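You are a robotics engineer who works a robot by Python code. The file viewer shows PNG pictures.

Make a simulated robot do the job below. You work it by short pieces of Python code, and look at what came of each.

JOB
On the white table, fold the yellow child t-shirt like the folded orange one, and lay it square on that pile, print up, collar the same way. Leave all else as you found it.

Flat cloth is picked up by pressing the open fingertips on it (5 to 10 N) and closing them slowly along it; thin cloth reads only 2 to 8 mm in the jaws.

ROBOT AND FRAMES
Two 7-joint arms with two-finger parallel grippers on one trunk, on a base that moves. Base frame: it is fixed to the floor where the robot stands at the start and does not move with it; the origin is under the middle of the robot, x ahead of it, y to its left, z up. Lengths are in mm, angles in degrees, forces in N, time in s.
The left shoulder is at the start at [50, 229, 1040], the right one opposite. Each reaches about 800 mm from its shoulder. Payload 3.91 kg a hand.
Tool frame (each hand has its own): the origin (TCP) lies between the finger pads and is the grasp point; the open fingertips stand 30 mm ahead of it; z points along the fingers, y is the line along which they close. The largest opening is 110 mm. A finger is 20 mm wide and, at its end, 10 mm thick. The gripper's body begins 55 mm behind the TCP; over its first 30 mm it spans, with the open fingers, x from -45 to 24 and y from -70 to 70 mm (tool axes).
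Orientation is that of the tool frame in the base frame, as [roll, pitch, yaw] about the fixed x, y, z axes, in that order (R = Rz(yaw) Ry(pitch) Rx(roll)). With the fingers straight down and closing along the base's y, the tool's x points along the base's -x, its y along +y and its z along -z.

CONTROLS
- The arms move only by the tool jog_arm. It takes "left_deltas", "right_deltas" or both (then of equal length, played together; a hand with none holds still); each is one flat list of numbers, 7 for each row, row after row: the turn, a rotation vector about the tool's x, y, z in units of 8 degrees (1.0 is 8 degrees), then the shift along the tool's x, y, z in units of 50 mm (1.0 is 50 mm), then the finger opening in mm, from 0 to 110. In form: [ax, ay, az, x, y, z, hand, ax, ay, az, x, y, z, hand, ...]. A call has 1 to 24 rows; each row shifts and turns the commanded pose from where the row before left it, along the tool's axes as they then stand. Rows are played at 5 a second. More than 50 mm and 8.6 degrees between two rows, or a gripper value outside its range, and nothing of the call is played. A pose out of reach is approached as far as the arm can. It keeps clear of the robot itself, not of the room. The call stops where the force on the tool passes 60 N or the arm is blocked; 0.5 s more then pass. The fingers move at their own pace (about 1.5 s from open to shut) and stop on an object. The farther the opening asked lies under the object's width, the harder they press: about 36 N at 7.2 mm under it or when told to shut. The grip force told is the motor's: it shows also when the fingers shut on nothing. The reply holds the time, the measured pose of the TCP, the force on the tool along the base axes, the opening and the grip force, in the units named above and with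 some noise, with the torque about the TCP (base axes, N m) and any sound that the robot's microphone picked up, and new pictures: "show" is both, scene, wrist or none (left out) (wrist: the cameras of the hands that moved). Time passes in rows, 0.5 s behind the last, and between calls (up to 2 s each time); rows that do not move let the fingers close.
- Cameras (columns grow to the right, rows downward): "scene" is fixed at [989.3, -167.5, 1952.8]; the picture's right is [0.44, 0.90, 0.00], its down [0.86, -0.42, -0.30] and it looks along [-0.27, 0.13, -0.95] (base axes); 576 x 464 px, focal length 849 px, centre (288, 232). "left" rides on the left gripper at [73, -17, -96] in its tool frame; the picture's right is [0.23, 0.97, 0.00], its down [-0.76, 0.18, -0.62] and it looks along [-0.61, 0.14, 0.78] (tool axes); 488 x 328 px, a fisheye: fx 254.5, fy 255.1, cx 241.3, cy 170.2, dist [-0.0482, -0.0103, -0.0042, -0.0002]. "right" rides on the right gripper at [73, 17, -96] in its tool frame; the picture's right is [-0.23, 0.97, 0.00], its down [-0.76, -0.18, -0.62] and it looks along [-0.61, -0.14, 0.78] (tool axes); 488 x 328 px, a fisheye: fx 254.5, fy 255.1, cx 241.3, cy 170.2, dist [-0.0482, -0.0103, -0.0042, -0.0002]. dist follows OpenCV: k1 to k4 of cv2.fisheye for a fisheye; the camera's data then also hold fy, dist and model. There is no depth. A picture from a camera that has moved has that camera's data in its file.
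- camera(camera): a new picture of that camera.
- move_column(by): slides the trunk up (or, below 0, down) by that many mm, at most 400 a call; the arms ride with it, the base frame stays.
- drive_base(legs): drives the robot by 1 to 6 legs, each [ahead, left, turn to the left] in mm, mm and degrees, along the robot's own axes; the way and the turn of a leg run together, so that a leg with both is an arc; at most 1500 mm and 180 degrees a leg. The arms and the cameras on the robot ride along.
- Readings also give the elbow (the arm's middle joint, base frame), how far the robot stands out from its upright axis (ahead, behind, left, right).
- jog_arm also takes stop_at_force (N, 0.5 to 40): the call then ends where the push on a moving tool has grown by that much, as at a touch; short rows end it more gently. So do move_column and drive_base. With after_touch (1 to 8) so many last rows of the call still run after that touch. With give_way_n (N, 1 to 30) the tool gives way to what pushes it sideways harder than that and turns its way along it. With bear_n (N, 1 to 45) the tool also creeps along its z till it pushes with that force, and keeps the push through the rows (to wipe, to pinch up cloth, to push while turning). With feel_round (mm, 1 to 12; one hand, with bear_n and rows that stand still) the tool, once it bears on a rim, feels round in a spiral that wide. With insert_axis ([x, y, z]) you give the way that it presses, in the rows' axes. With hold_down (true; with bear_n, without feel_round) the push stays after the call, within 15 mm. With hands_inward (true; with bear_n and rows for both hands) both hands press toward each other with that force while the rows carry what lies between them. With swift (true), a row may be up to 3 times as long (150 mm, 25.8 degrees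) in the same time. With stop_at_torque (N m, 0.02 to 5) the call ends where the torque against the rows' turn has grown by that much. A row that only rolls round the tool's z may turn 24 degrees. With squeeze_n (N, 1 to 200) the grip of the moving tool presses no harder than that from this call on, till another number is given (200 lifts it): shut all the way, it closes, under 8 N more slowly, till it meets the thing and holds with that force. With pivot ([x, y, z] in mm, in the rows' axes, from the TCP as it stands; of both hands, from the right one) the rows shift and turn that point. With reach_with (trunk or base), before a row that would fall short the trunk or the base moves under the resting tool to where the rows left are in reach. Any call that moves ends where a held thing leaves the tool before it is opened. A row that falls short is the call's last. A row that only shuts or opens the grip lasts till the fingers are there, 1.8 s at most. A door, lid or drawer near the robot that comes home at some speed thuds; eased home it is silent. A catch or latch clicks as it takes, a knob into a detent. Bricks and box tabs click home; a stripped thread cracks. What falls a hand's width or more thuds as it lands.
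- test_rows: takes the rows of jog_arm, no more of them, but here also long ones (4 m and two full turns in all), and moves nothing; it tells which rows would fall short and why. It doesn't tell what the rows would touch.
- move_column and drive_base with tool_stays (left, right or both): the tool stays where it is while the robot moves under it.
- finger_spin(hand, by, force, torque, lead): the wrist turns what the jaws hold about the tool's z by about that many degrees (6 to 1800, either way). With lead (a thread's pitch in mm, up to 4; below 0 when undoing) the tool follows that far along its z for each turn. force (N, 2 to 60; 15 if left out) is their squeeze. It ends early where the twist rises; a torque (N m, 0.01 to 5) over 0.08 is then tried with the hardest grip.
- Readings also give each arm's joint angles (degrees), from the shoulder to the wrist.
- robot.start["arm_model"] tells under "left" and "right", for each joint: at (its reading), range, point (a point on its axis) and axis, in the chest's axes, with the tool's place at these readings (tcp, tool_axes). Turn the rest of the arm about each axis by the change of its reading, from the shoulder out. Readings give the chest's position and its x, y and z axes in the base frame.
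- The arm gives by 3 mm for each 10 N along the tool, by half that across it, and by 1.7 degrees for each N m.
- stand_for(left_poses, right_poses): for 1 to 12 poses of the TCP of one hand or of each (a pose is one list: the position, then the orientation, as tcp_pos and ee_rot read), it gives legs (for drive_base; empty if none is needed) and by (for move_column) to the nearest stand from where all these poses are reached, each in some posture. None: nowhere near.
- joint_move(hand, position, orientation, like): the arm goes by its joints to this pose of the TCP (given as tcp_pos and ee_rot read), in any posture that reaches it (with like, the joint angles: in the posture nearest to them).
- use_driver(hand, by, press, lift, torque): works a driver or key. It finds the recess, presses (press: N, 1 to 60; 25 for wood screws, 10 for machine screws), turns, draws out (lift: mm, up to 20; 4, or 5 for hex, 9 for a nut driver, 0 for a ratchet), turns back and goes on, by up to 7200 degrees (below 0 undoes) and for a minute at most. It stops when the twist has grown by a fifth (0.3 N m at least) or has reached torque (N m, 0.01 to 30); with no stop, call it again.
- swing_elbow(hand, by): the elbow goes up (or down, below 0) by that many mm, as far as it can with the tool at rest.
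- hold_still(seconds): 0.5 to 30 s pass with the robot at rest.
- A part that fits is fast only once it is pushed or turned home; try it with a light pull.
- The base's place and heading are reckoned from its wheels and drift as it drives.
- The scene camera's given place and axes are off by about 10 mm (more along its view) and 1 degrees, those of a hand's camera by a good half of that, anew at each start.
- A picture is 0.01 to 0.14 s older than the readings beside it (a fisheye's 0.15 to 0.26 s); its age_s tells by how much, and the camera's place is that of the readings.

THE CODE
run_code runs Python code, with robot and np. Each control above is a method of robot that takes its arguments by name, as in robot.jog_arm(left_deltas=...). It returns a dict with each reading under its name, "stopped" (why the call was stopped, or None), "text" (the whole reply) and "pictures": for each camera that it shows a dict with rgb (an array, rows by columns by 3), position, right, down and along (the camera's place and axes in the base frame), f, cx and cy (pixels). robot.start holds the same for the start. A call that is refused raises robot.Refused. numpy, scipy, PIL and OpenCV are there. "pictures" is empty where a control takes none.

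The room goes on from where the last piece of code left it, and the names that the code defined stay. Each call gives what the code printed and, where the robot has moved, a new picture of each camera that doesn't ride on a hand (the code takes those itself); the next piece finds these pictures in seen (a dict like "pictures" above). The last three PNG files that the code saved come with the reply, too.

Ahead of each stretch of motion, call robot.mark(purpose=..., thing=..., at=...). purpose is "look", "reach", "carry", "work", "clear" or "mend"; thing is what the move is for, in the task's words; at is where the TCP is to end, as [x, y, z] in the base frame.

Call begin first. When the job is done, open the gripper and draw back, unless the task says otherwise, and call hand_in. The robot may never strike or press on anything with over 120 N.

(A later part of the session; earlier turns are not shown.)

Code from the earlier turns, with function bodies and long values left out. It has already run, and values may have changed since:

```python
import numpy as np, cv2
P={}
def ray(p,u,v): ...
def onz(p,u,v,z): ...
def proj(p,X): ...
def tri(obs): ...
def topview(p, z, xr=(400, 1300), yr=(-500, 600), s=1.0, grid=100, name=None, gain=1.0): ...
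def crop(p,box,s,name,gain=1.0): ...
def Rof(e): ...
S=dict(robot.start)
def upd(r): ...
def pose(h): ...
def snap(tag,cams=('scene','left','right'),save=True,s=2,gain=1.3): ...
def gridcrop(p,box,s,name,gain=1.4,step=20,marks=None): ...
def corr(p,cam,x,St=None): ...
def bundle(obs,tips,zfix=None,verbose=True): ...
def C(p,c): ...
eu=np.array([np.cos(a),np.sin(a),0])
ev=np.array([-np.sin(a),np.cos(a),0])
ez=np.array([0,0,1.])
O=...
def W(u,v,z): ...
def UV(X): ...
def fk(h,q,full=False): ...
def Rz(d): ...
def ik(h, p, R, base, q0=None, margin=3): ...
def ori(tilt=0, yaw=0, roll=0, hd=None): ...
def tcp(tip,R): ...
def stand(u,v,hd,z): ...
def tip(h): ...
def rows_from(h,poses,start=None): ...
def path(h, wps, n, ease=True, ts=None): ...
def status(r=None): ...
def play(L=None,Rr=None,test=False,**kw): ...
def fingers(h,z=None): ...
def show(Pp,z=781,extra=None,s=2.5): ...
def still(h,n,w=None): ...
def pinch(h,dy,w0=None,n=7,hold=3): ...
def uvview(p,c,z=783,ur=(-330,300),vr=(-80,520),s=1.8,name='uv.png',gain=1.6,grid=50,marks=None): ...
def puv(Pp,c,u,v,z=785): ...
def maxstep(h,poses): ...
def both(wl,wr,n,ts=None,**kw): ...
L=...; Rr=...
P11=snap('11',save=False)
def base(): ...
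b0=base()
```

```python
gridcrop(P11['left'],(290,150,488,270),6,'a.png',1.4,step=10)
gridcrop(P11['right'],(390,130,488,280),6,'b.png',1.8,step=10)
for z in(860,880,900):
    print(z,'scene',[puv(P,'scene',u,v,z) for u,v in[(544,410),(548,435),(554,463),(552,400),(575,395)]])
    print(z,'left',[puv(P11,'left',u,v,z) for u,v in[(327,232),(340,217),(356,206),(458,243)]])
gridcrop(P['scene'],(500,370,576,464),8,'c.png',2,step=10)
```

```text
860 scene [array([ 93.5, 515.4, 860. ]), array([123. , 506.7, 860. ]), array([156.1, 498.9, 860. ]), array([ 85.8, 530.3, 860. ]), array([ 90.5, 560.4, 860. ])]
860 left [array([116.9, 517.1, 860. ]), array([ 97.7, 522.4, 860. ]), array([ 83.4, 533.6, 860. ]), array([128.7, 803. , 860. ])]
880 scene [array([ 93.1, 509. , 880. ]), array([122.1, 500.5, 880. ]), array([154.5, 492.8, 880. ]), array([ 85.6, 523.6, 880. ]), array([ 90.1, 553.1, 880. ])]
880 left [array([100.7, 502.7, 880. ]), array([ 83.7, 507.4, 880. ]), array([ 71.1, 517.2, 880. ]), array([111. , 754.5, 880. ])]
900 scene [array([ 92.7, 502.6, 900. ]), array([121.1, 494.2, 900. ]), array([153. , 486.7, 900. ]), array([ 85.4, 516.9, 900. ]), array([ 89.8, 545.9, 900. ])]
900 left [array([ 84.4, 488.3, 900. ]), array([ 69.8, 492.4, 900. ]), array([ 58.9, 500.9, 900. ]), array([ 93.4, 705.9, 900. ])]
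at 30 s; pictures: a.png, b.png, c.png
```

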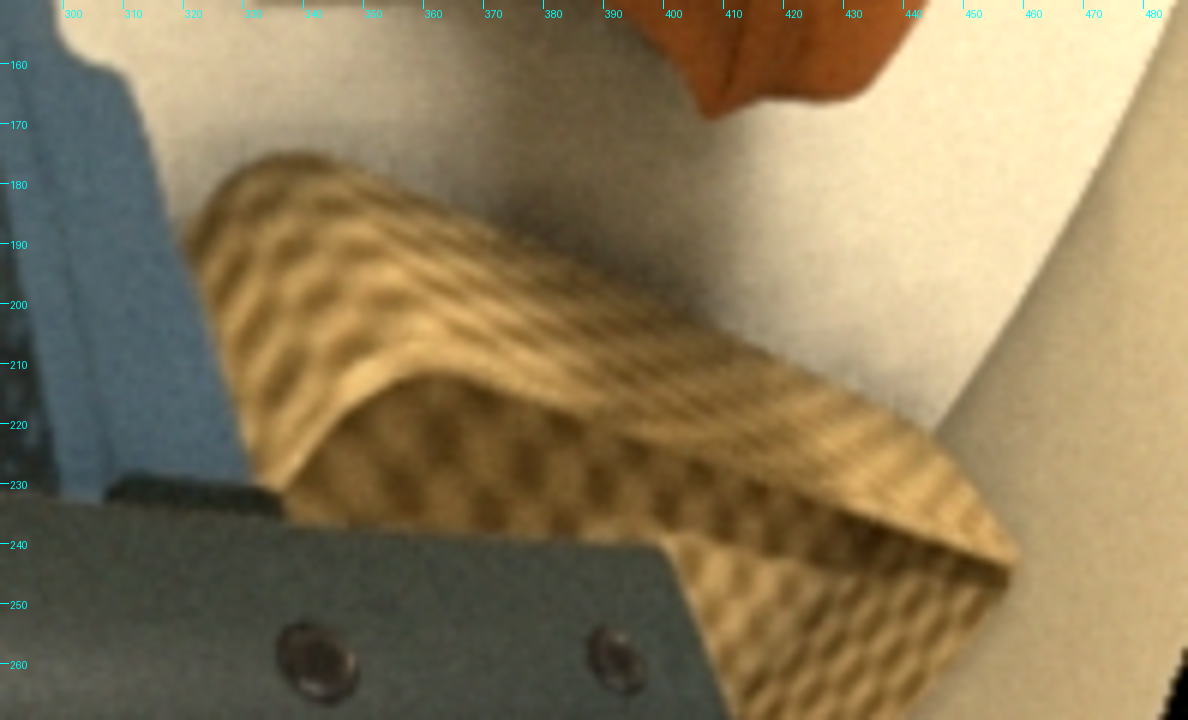

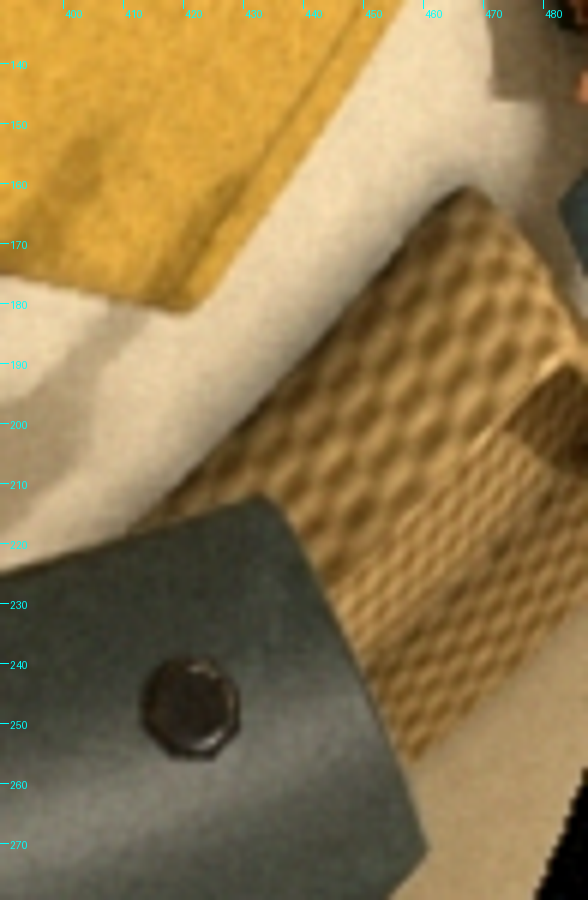

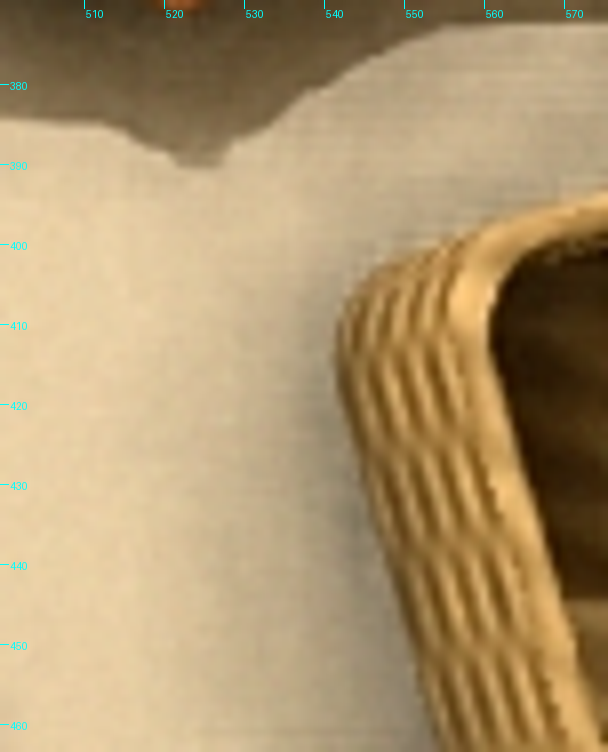

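```python
gL=(157,420); gR=(220,152.5); RR_=ori(28,18)
robot.mark(purpose='reach',thing='far hem corner and far sleeve of the yellow t-shirt',at=[float(x) for x in W(*gL,813)])
L,Rr=both([(W(110,417,860),ori(-2,0),36),(W(*gL,803),ori(3,0),34)],[(W(165,147,860),ori(20,20),36),(W(*gR,808),RR_,34)],8)
t=play(L,Rr,test=True)
if 'every row' in t['text']:
    r=play(L,Rr)
    P12=snap('12',save=False); show(P12,z=783)
    def foot(h): return [UV(x) for x in fingers(h)]
    uvview(P12['left'],'left',z=783,ur=(60,260),vr=(320,520),s=4,name='left.png',gain=1.3,grid=20,marks=foot('left'))
    uvview(P12['right'],'right',z=783,ur=(110,310),vr=(50,250),s=4,name='right.png',gain=1.4,grid=20,marks=foot('right'))
    gridcrop(P12['right'],(0,0,488,280),2.5,'a.png',1.2)
```

```text
every row is in reach
stopped: None clock 32.2
left tip uvz [157.6 419.8 802.7] xyz [1089.9   86.5  802.7] rot [179.7, 3.0, 174.5] F [-0.1, 0.0, 0.2] w 34.0 gf 0.0 
    q [94.1, 20.6, -103.5, 53.3, 98.4, -80.4, 34.5] elbow [836.0, 261.0, 1057.0]
right tip uvz [220.  151.3 808.8] xyz [1125.8 -186.8  808.8] rot [-179.7, 27.8, -167.6] F [0.3, -0.1, -0.1] w 34.0 gf 0.1 
    q [92.8, 14.2, -104.7, 53.7, -89.9, 54.3, -158.0] elbow [760.1, -340.0, 1050.2]
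base [444.4, -6.6, -8.3] chest [448.0, -6.8, 1039.9]
[]
at 32 s; pictures: scene, left.png, right.png, a.png
```

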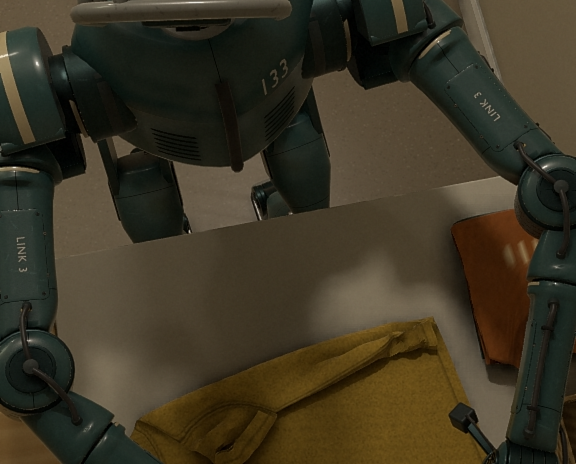

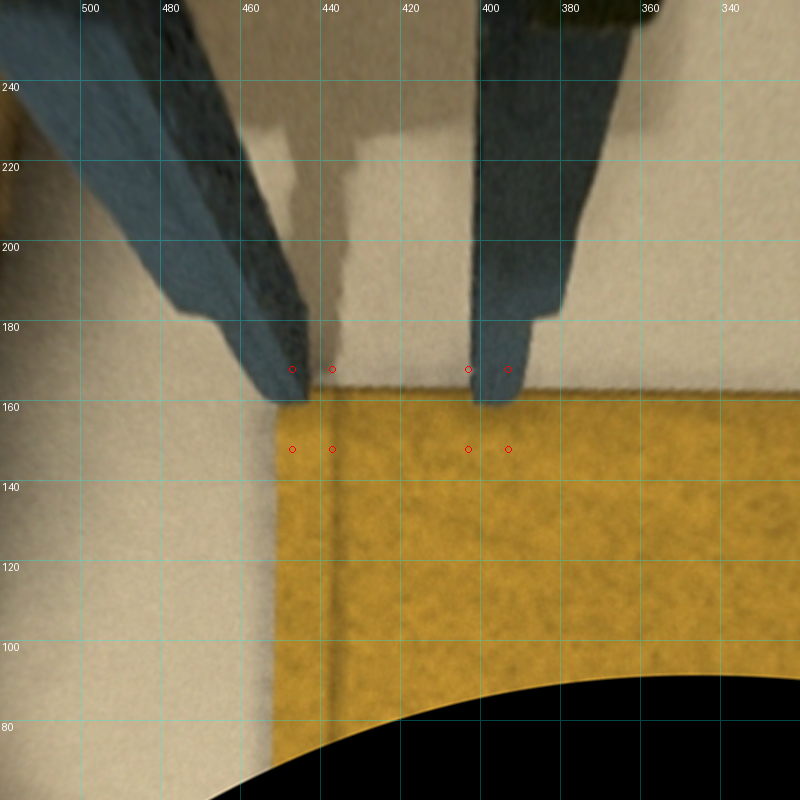

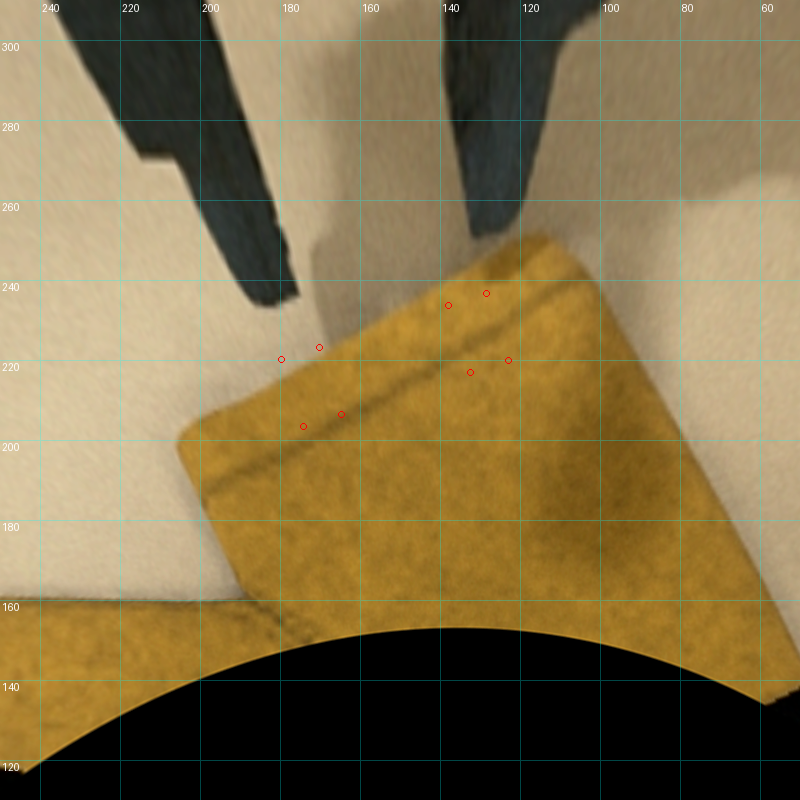

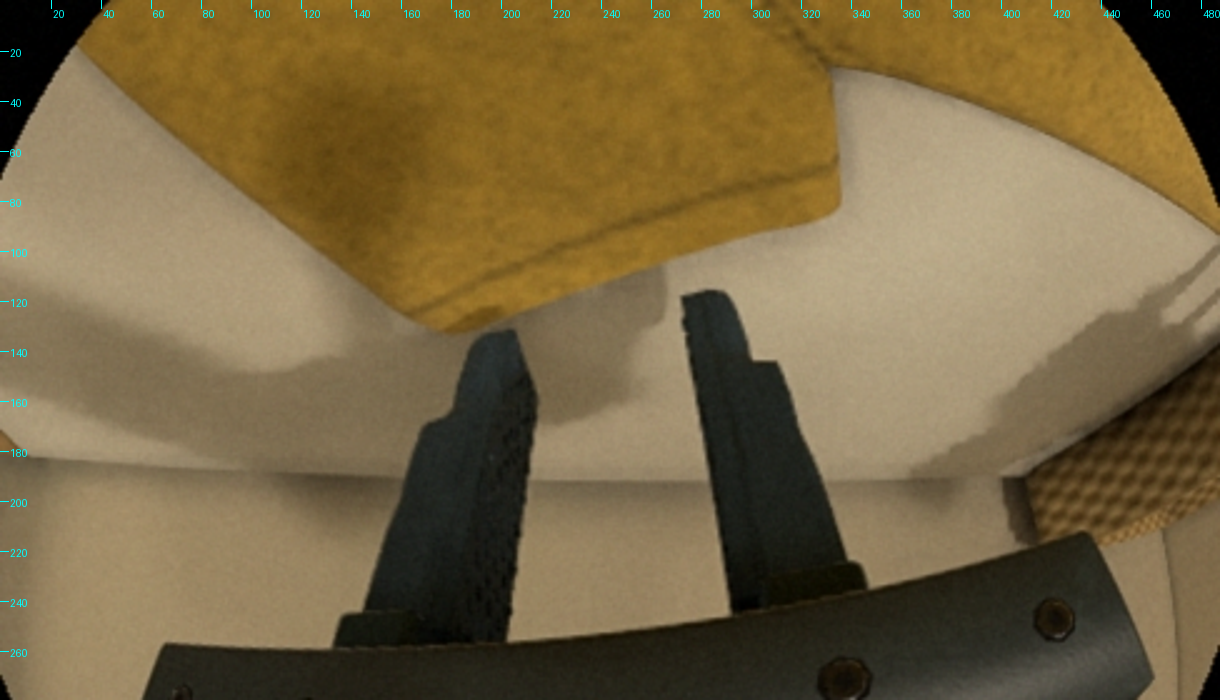

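```python
gL=(161.5,421.5); gR=(222,153)
L=path('left',[(W(*gL,787),ori(3,0),34)],3); Rr=path('right',[(W(*gR,792),RR_,34)],3)
r=play(L,Rr)
r=play(still('left',6),still('right',6),bear_n=7)
P13=snap('13',save=False)
gridcrop(P13['left'],(100,40,400,240),3,'a.png',1.2); gridcrop(P13['right'],(100,40,400,240),3,'b.png',1.2)
```

```text
stopped: None clock 33.3
left tip uvz [161.7 421.1 787.3] xyz [1094.1   87.4  787.3] rot [179.7, 3.0, 174.6] F [-0.1, 0.2, 0.6] w 34.0 gf 0.1 
    q [92.3, 19.8, -103.4, 51.1, 97.8, -79.2, 33.3] elbow [837.0, 257.1, 1048.1]
right tip uvz [221.8 153.6 792.4] xyz [1127.8 -184.7  792.4] rot [179.8, 28.1, -167.8] F [0.4, -0.2, -0.1] w 34.0 gf 0.0 
    q [91.0, 13.5, -104.9, 52.4, -90.3, 52.5, -158.2] elbow [761.2, -336.9, 1040.1]
base [444.4, -6.6, -8.3] chest [447.9, -6.8, 1039.9]
[]
stopped: None clock 34.8
left tip uvz [161.6 421.4 784.3] xyz [1094.1   87.7  784.3] rot [-179.7, 3.2, 174.7] F [0.1, 0.3, 6.0] w 34.0 gf 0.1 
    q [91.7, 20.0, -103.0, 50.9, 97.7, -78.6, 33.1] elbow [837.0, 258.1, 1045.0]
right tip uvz [226.4 155.  788. ] xyz [1132.5 -183.8  788. ] rot [179.7, 28.4, -167.9] F [-1.6, -0.6, 7.1] w 34.0 gf 0.1 
    q [89.9, 12.3, -104.5, 49.8, -90.0, 51.9, -159.7] elbow [762.9, -329.9, 1035.0]
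base [444.4, -6.6, -8.3] chest [446.9, -6.9, 1040.2]
[]
at 35 s; pictures: scene, a.png, b.png
```

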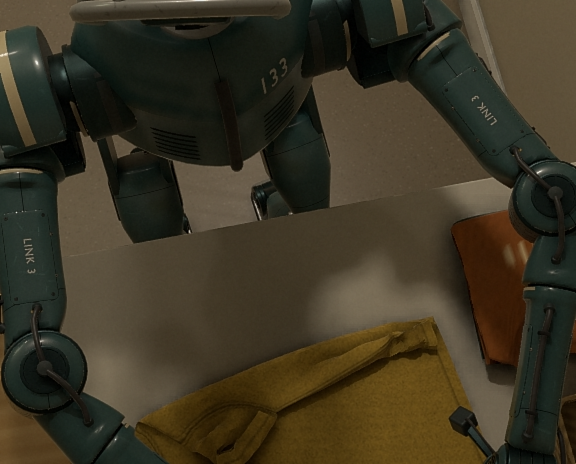

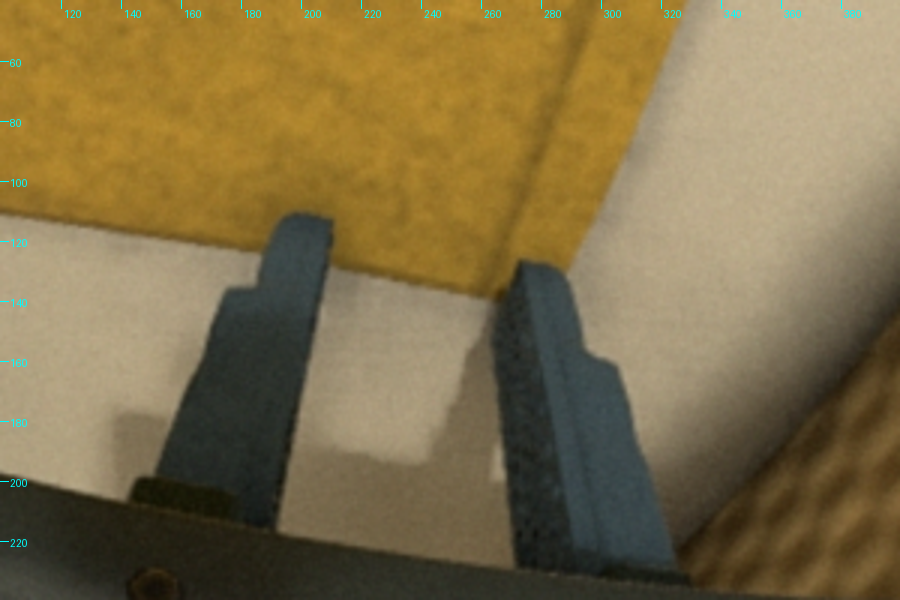

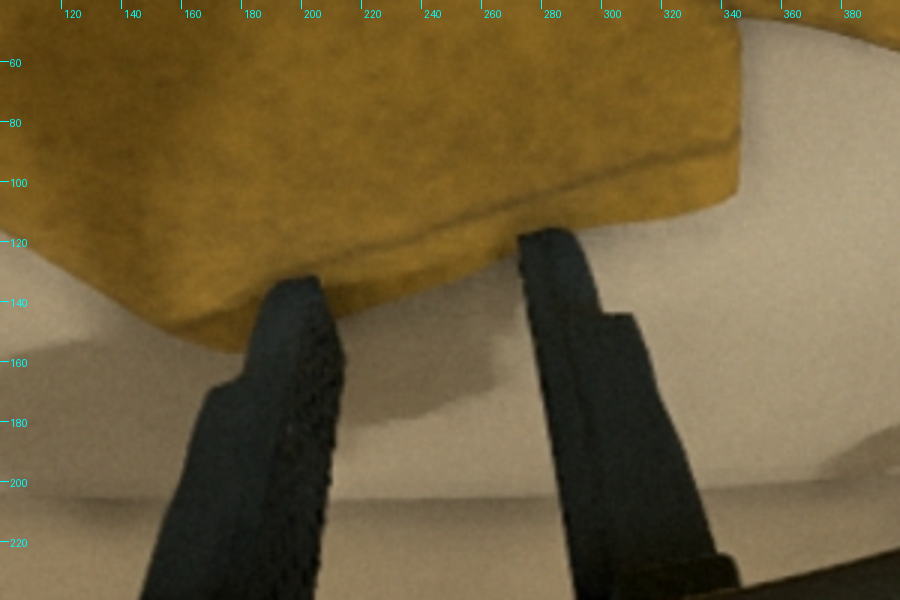

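```python
robot.mark(purpose='work',thing='pinch the far side of the yellow t-shirt',at=[float(x) for x in pose('left')[0]])
r=play(pinch('left',-8,n=6),pinch('right',0,n=6),bear_n=7)
P14=snap('14',save=False); show(P14,z=None)
```

```text
stopped: None clock 36.8
left tip uvz [161.8 413.6 784.5] xyz [1093.5   79.9  784.5] rot [-179.8, 3.4, 174.4] F [0.8, 1.9, 8.4] w 4.8 gf 5.4 
    q [91.6, 19.0, -102.7, 50.6, 97.3, -78.7, 33.5] elbow [838.1, 253.0, 1044.1]
right tip uvz [226.4 156.5 788.1] xyz [1132.7 -182.3  788.1] rot [179.5, 28.6, -167.8] F [0.9, 0.3, 6.4] w 4.4 gf 3.9 
    q [89.8, 12.3, -104.3, 49.8, -90.0, 51.7, -159.7] elbow [762.9, -330.1, 1034.0]
base [444.4, -6.6, -8.3] chest [446.9, -6.7, 1040.2]
[]
at 37 s; pictures: scene, left.png, right.png, scene.png
```

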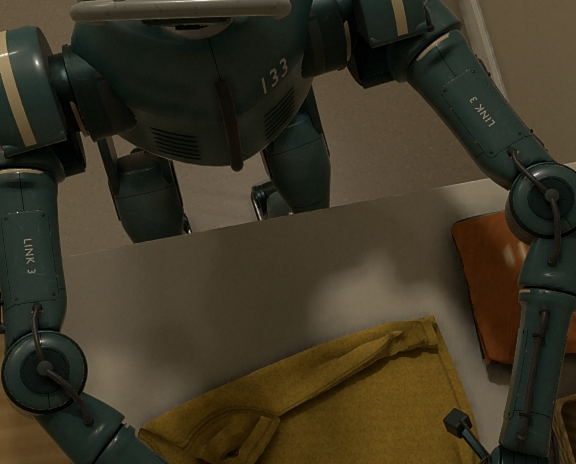

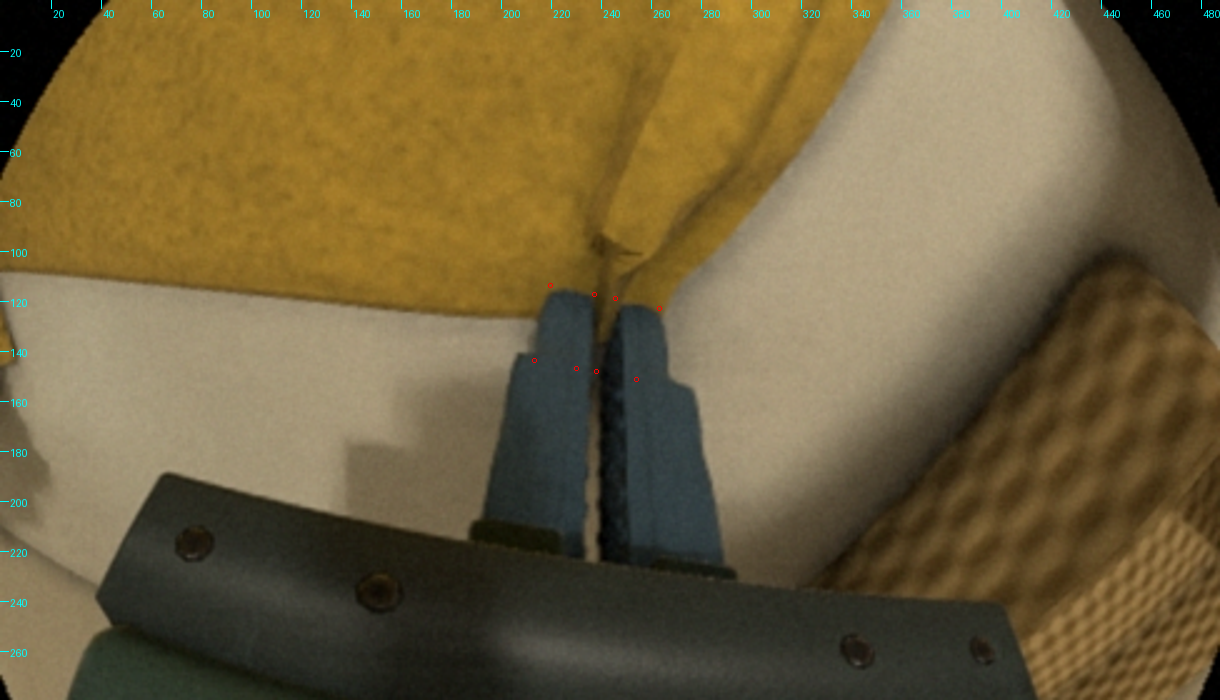

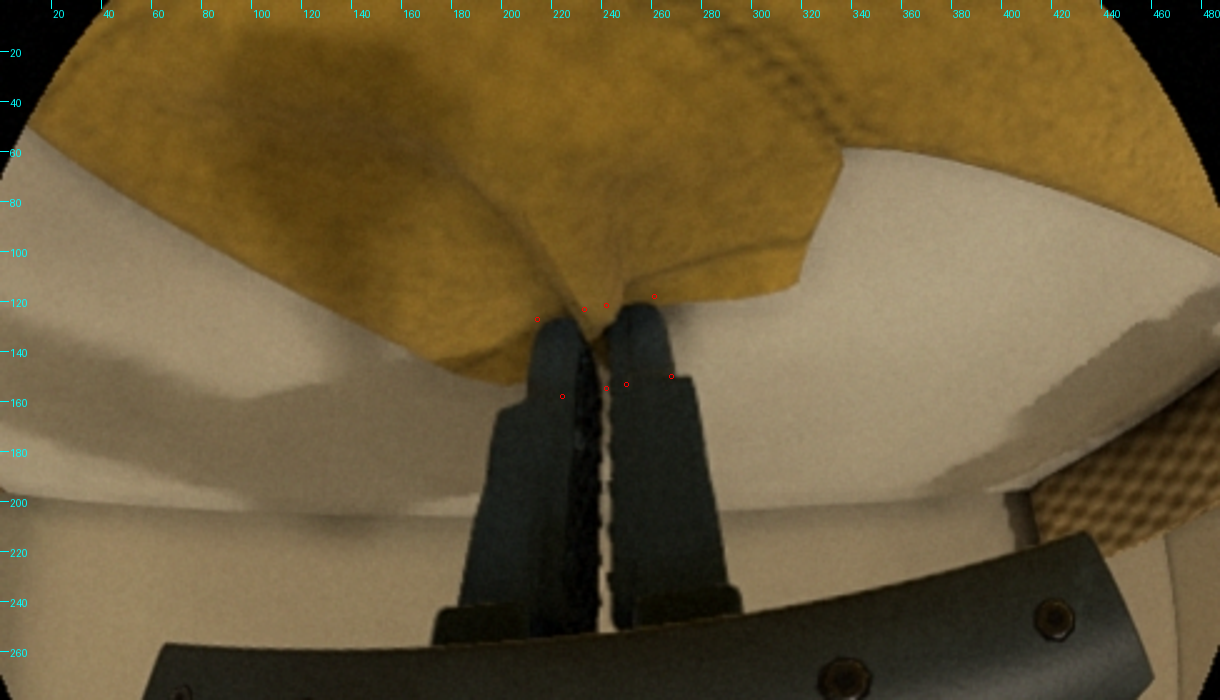

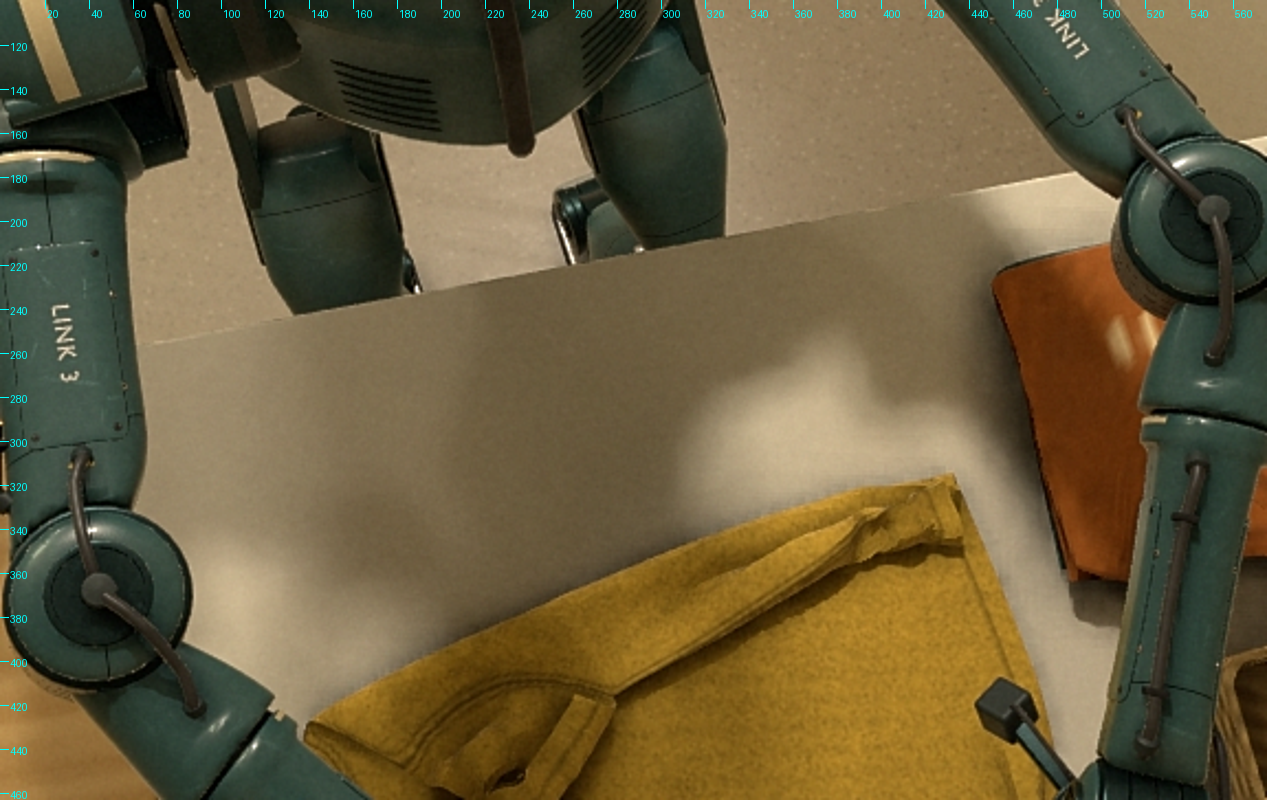

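```python
def yellow(rgb):
    hsv=cv2.cvtColor(cv2.GaussianBlur(rgb,(3,3),0.7),cv2.COLOR_RGB2HSV)
    return (hsv[...,0]>=16)&(hsv[...,0]<=28)&(hsv[...,1]>165)&(hsv[...,2]>35)
def edge_scan(p,c,vs,z=787,ur=(-220,240)):
    m=yellow(p['rgb']).astype(np.float32); out=[]
    for v in vs:
        us=np.arange(*ur,1.0); uv=proj(C(p,c),O+us[:,None]*eu+v*ev+z*ez).astype(np.float32)
        val=cv2.remap(m,uv[None,:,0],uv[None,:,1],cv2.INTER_LINEAR)[0]>0.5
        out.append((v,us[val].min(),us[val].max()) if val.any() else (v,None,None))
    return out
print([(v,a_) for v,a_,b_ in edge_scan(P14['scene'],'scene',[30,60,100,150,200,250,300,350,400,440])])
print('pitF',puv(P14,'right',336.5,58.5,785))
uvview(P14['scene'],'scene',z=787,ur=(-200,200),name='scene.png')
```

```text
[(30, np.float64(-72.0)), (60, np.float64(-78.0)), (100, np.float64(-84.0)), (150, np.float64(-89.0)), (200, np.float64(-90.0)), (250, np.float64(-92.0)), (300, np.float64(-91.0)), (350, np.float64(-89.0)), (400, np.float64(-85.0)), (440, np.float64(-76.0))]
pitF [169.5 188.3 785. ]
at 37 s; pictures: scene.png
```

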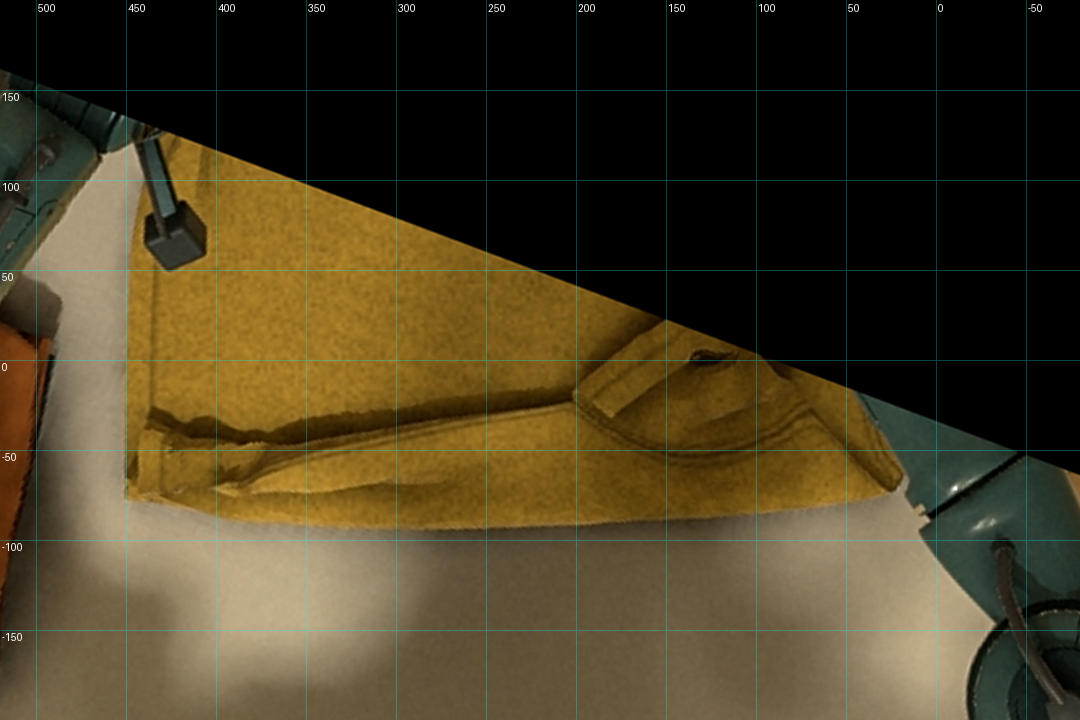

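```python
robot.mark(purpose='work',thing='fold the far side of the yellow t-shirt',at=[float(x) for x in W(10,140,835)])
L,Rr=both([(W(140,414,808),ori(10,0),0),(W(104,414,830),ori(22,0),0),(W(78,414,826),ori(34,0),0)],
          [(W(178,152,845),ori(30,12),0),(W(104,143,888),ori(34,0),0),(W(56,140,862),ori(38,-8),0)],14)
r=play(L,Rr)
P15=snap('15',save=False); show(P15,z=None)
```

```text
stopped: None clock 40.3
left tip uvz [ 78.5 413.  821.9] xyz [1010.5   87.4  821.9] rot [-179.9, 33.6, 174.2] F [0.0, 0.2, 0.1] w 4.4 gf 4.9 
    q [101.2, 42.8, -110.2, 111.0, 59.1, -66.0, 80.2] elbow [792.0, 375.0, 1079.0]
right tip uvz [ 57.  139.5 858.4] xyz [ 962.4 -182.7  858.4] rot [-179.3, 37.5, 167.1] F [0.4, 0.1, 0.1] w 3.0 gf 36.2 
    q [109.5, 28.6, -113.7, 111.1, -118.1, 71.0, -84.6] elbow [712.1, -409.1, 1126.1]
base [444.4, -6.6, -8.3] chest [447.9, -7.0, 1039.5]
[]
at 40 s; pictures: scene, left.png, right.png, scene.png
```

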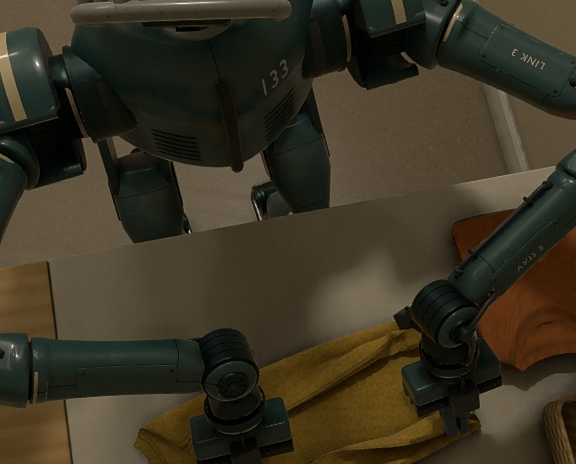

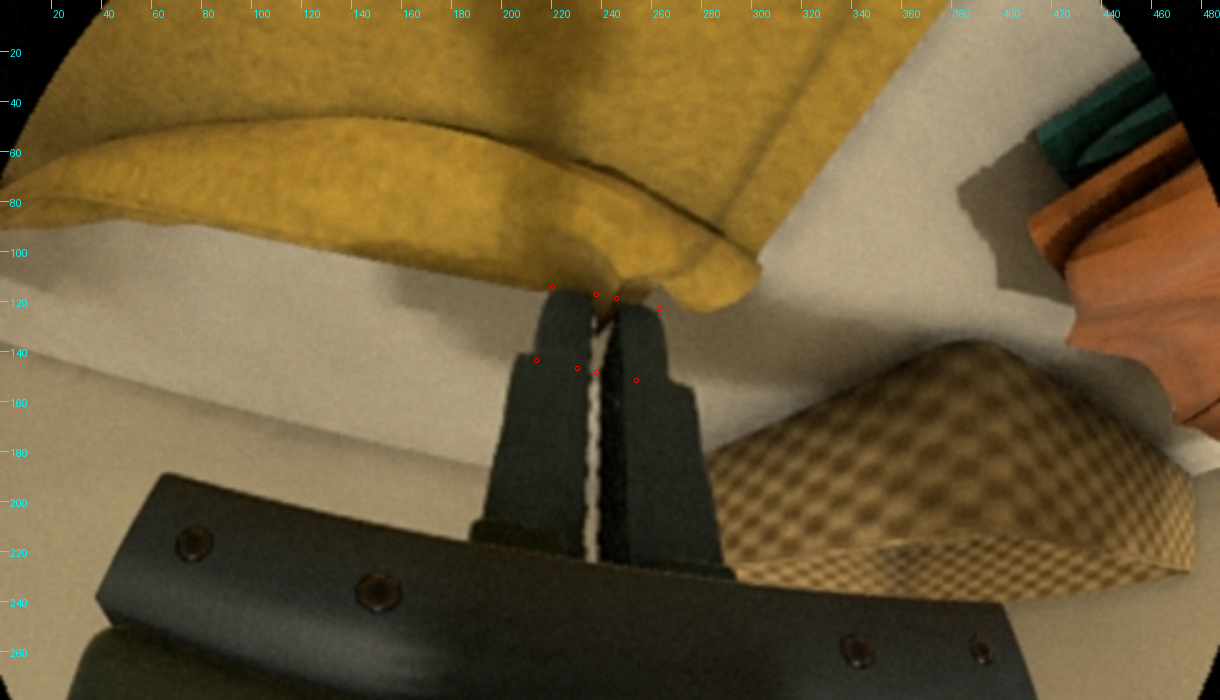

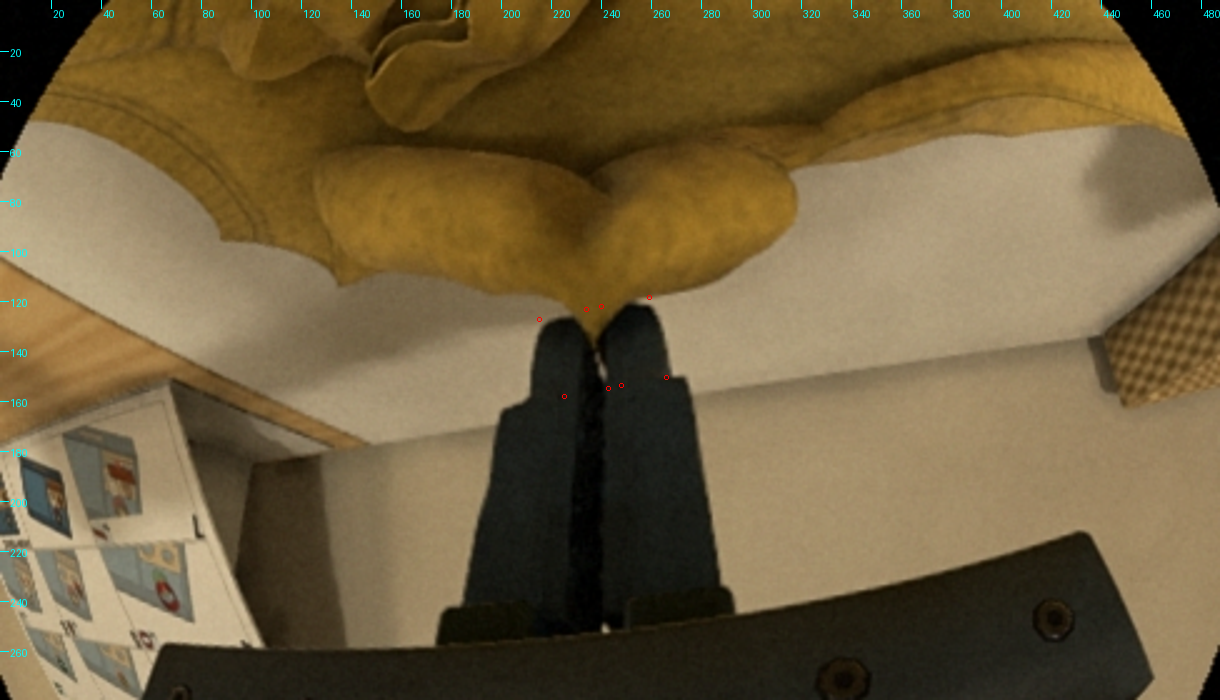

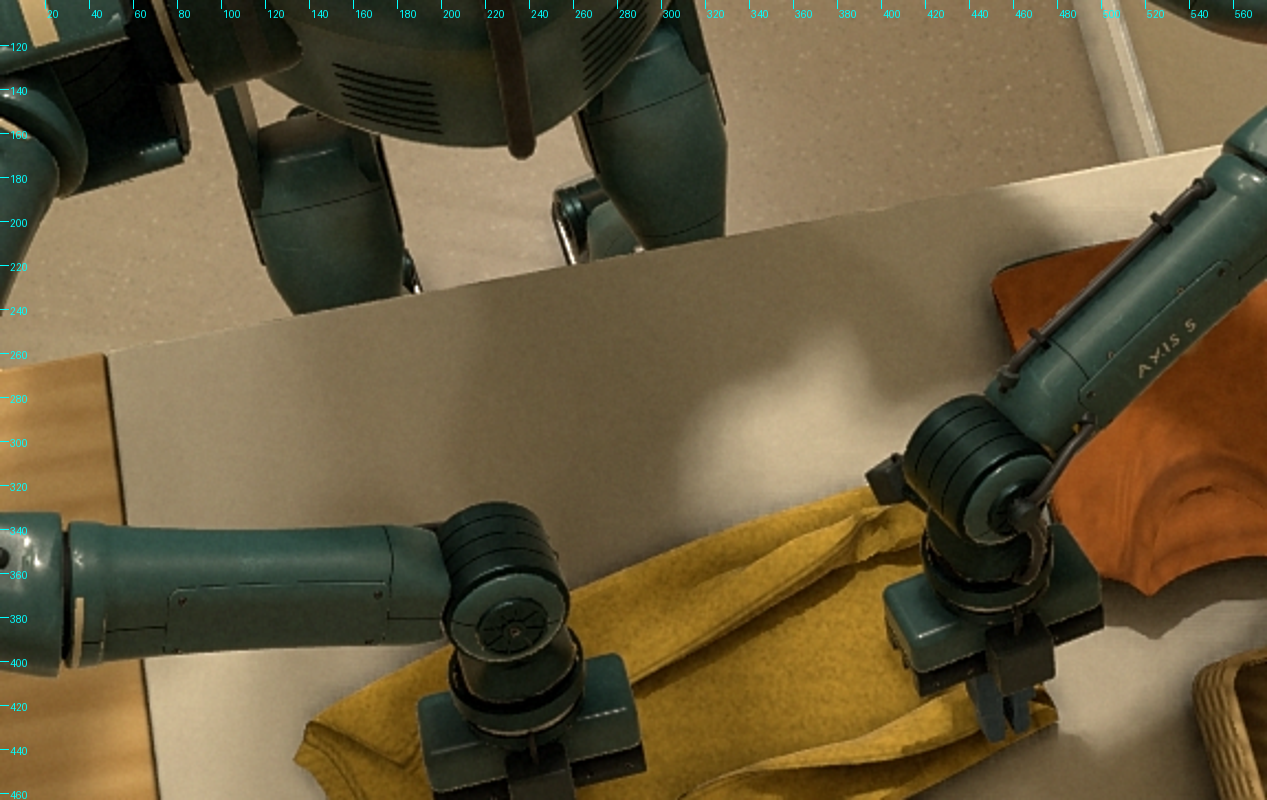

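```python
uvview(P15['scene'],'scene',z=787,ur=(-150,200),name='scene.png',s=2)
uvview(P15['right'],'right',z=787,ur=(-50,200),vr=(-60,500),s=2,name='right.png',gain=1.4)
print(edge_scan(P15['scene'],'scene',[330,350,380,400,440]))
print('neckF',puv(P15,'right',87.5,95,784),'shoulder fold',puv(P15,'right',135,113.5,787),'scene neckN',puv(P15,'scene',133,444.5,784))
```

```text
[(330, np.float64(-91.0), np.float64(90.0)), (350, np.float64(-89.0), np.float64(95.0)), (380, np.float64(-88.0), np.float64(92.0)), (400, np.float64(-79.0), np.float64(90.0)), (440, np.float64(70.0), np.float64(87.0))]
neckF [ 48.4  10.5 784. ] shoulder fold [100.4  26.  787. ] scene neckN [-56.3   9.2 784. ]
at 40 s; pictures: scene.png, right.png
```

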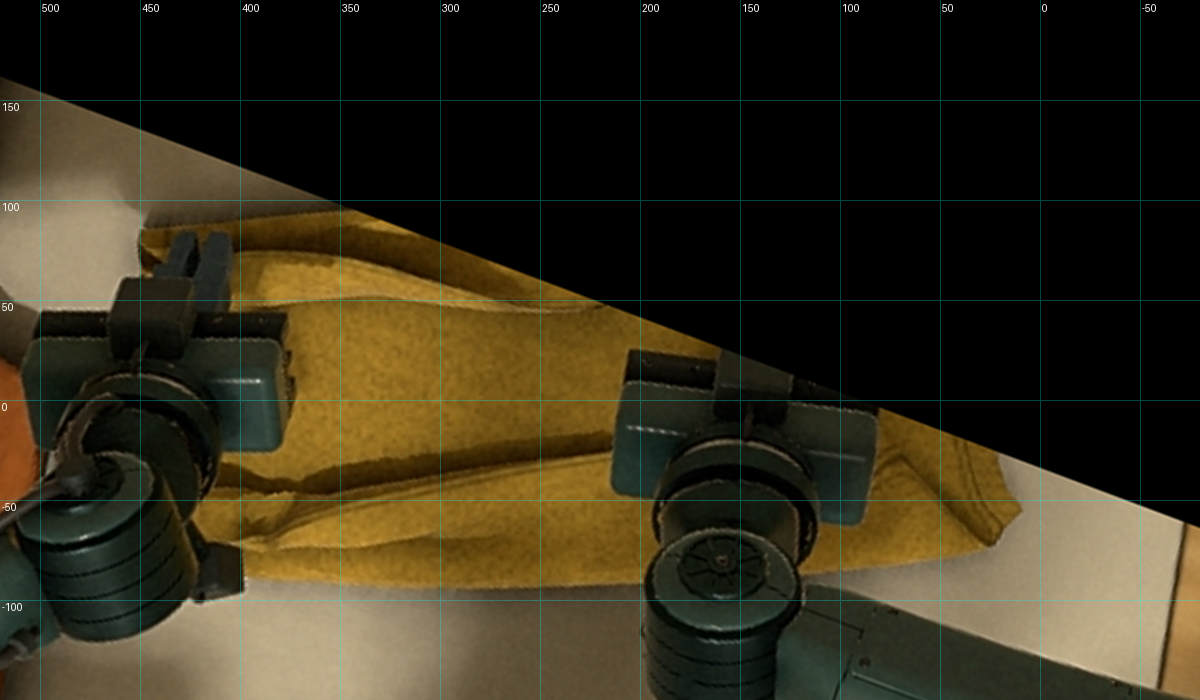

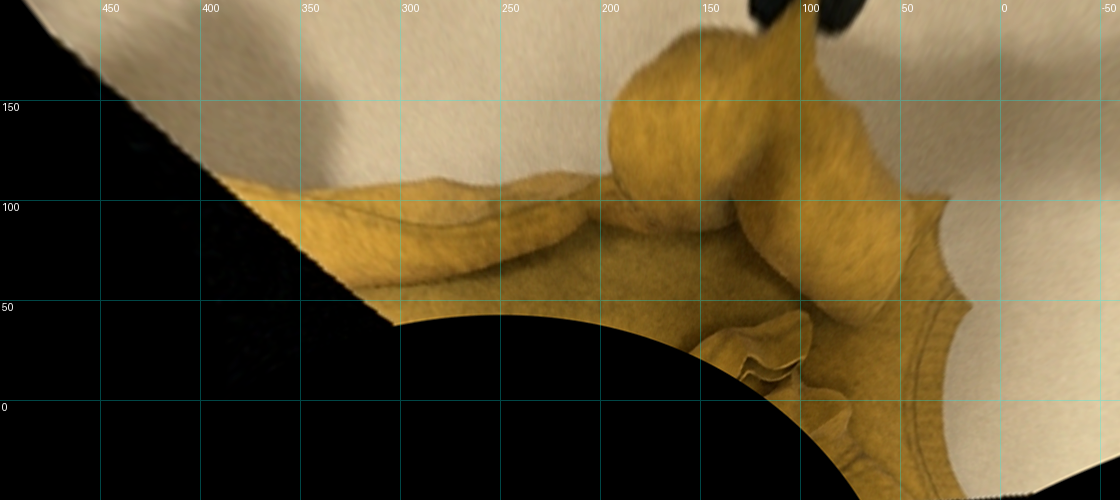

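```python
L,Rr=both([(W(70,414,818),ori(39,0),0),(W(61,415,808),ori(44,0),0)],
          [(W(20,141,850),ori(41,-12),0),(W(-10,142,820),ori(44,-16),0)],7)
t=play(L,Rr,test=True)
if 'every row' in t['text']:
    r=play(L,Rr)
    P16=snap('16',save=False); show(P16,z=None)
    uvview(P16['scene'],'scene',z=787,ur=(-150,200),name='scene.png',s=2)
    print(edge_scan(P16['scene'],'scene',[330,350,380,400,440]))
```

```text
every row is in reach
stopped: None clock 42.2
left tip uvz [ 60.5 415.3 808. ] xyz [992.8  91.4 808. ] rot [179.9, 44.0, 174.7] F [0.2, -0.1, -0.1] w 4.4 gf 4.7 
    q [97.7, 45.0, -113.9, 120.6, 38.3, -68.6, 94.9] elbow [786.9, 385.1, 1063.2]
right tip uvz [ -9.8 142.7 819.7] xyz [ 896.2 -173.   819.7] rot [179.8, 44.2, 158.1] F [0.2, -0.1, 0.4] w 3.0 gf 35.9 
    q [104.8, 23.6, -117.6, 124.4, -131.2, 85.5, -57.6] elbow [731.1, -387.0, 1105.7]
base [444.4, -6.6, -8.3] chest [448.2, -7.2, 1040.0]
[]
[(330, np.float64(-91.0), np.float64(86.0)), (350, np.float64(-89.0), np.float64(85.0)), (380, np.float64(-88.0), np.float64(86.0)), (400, np.float64(-85.0), np.float64(85.0)), (440, np.float64(46.0), np.float64(85.0))]
at 42 s; pictures: scene, left.png, right.png, scene.png
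```

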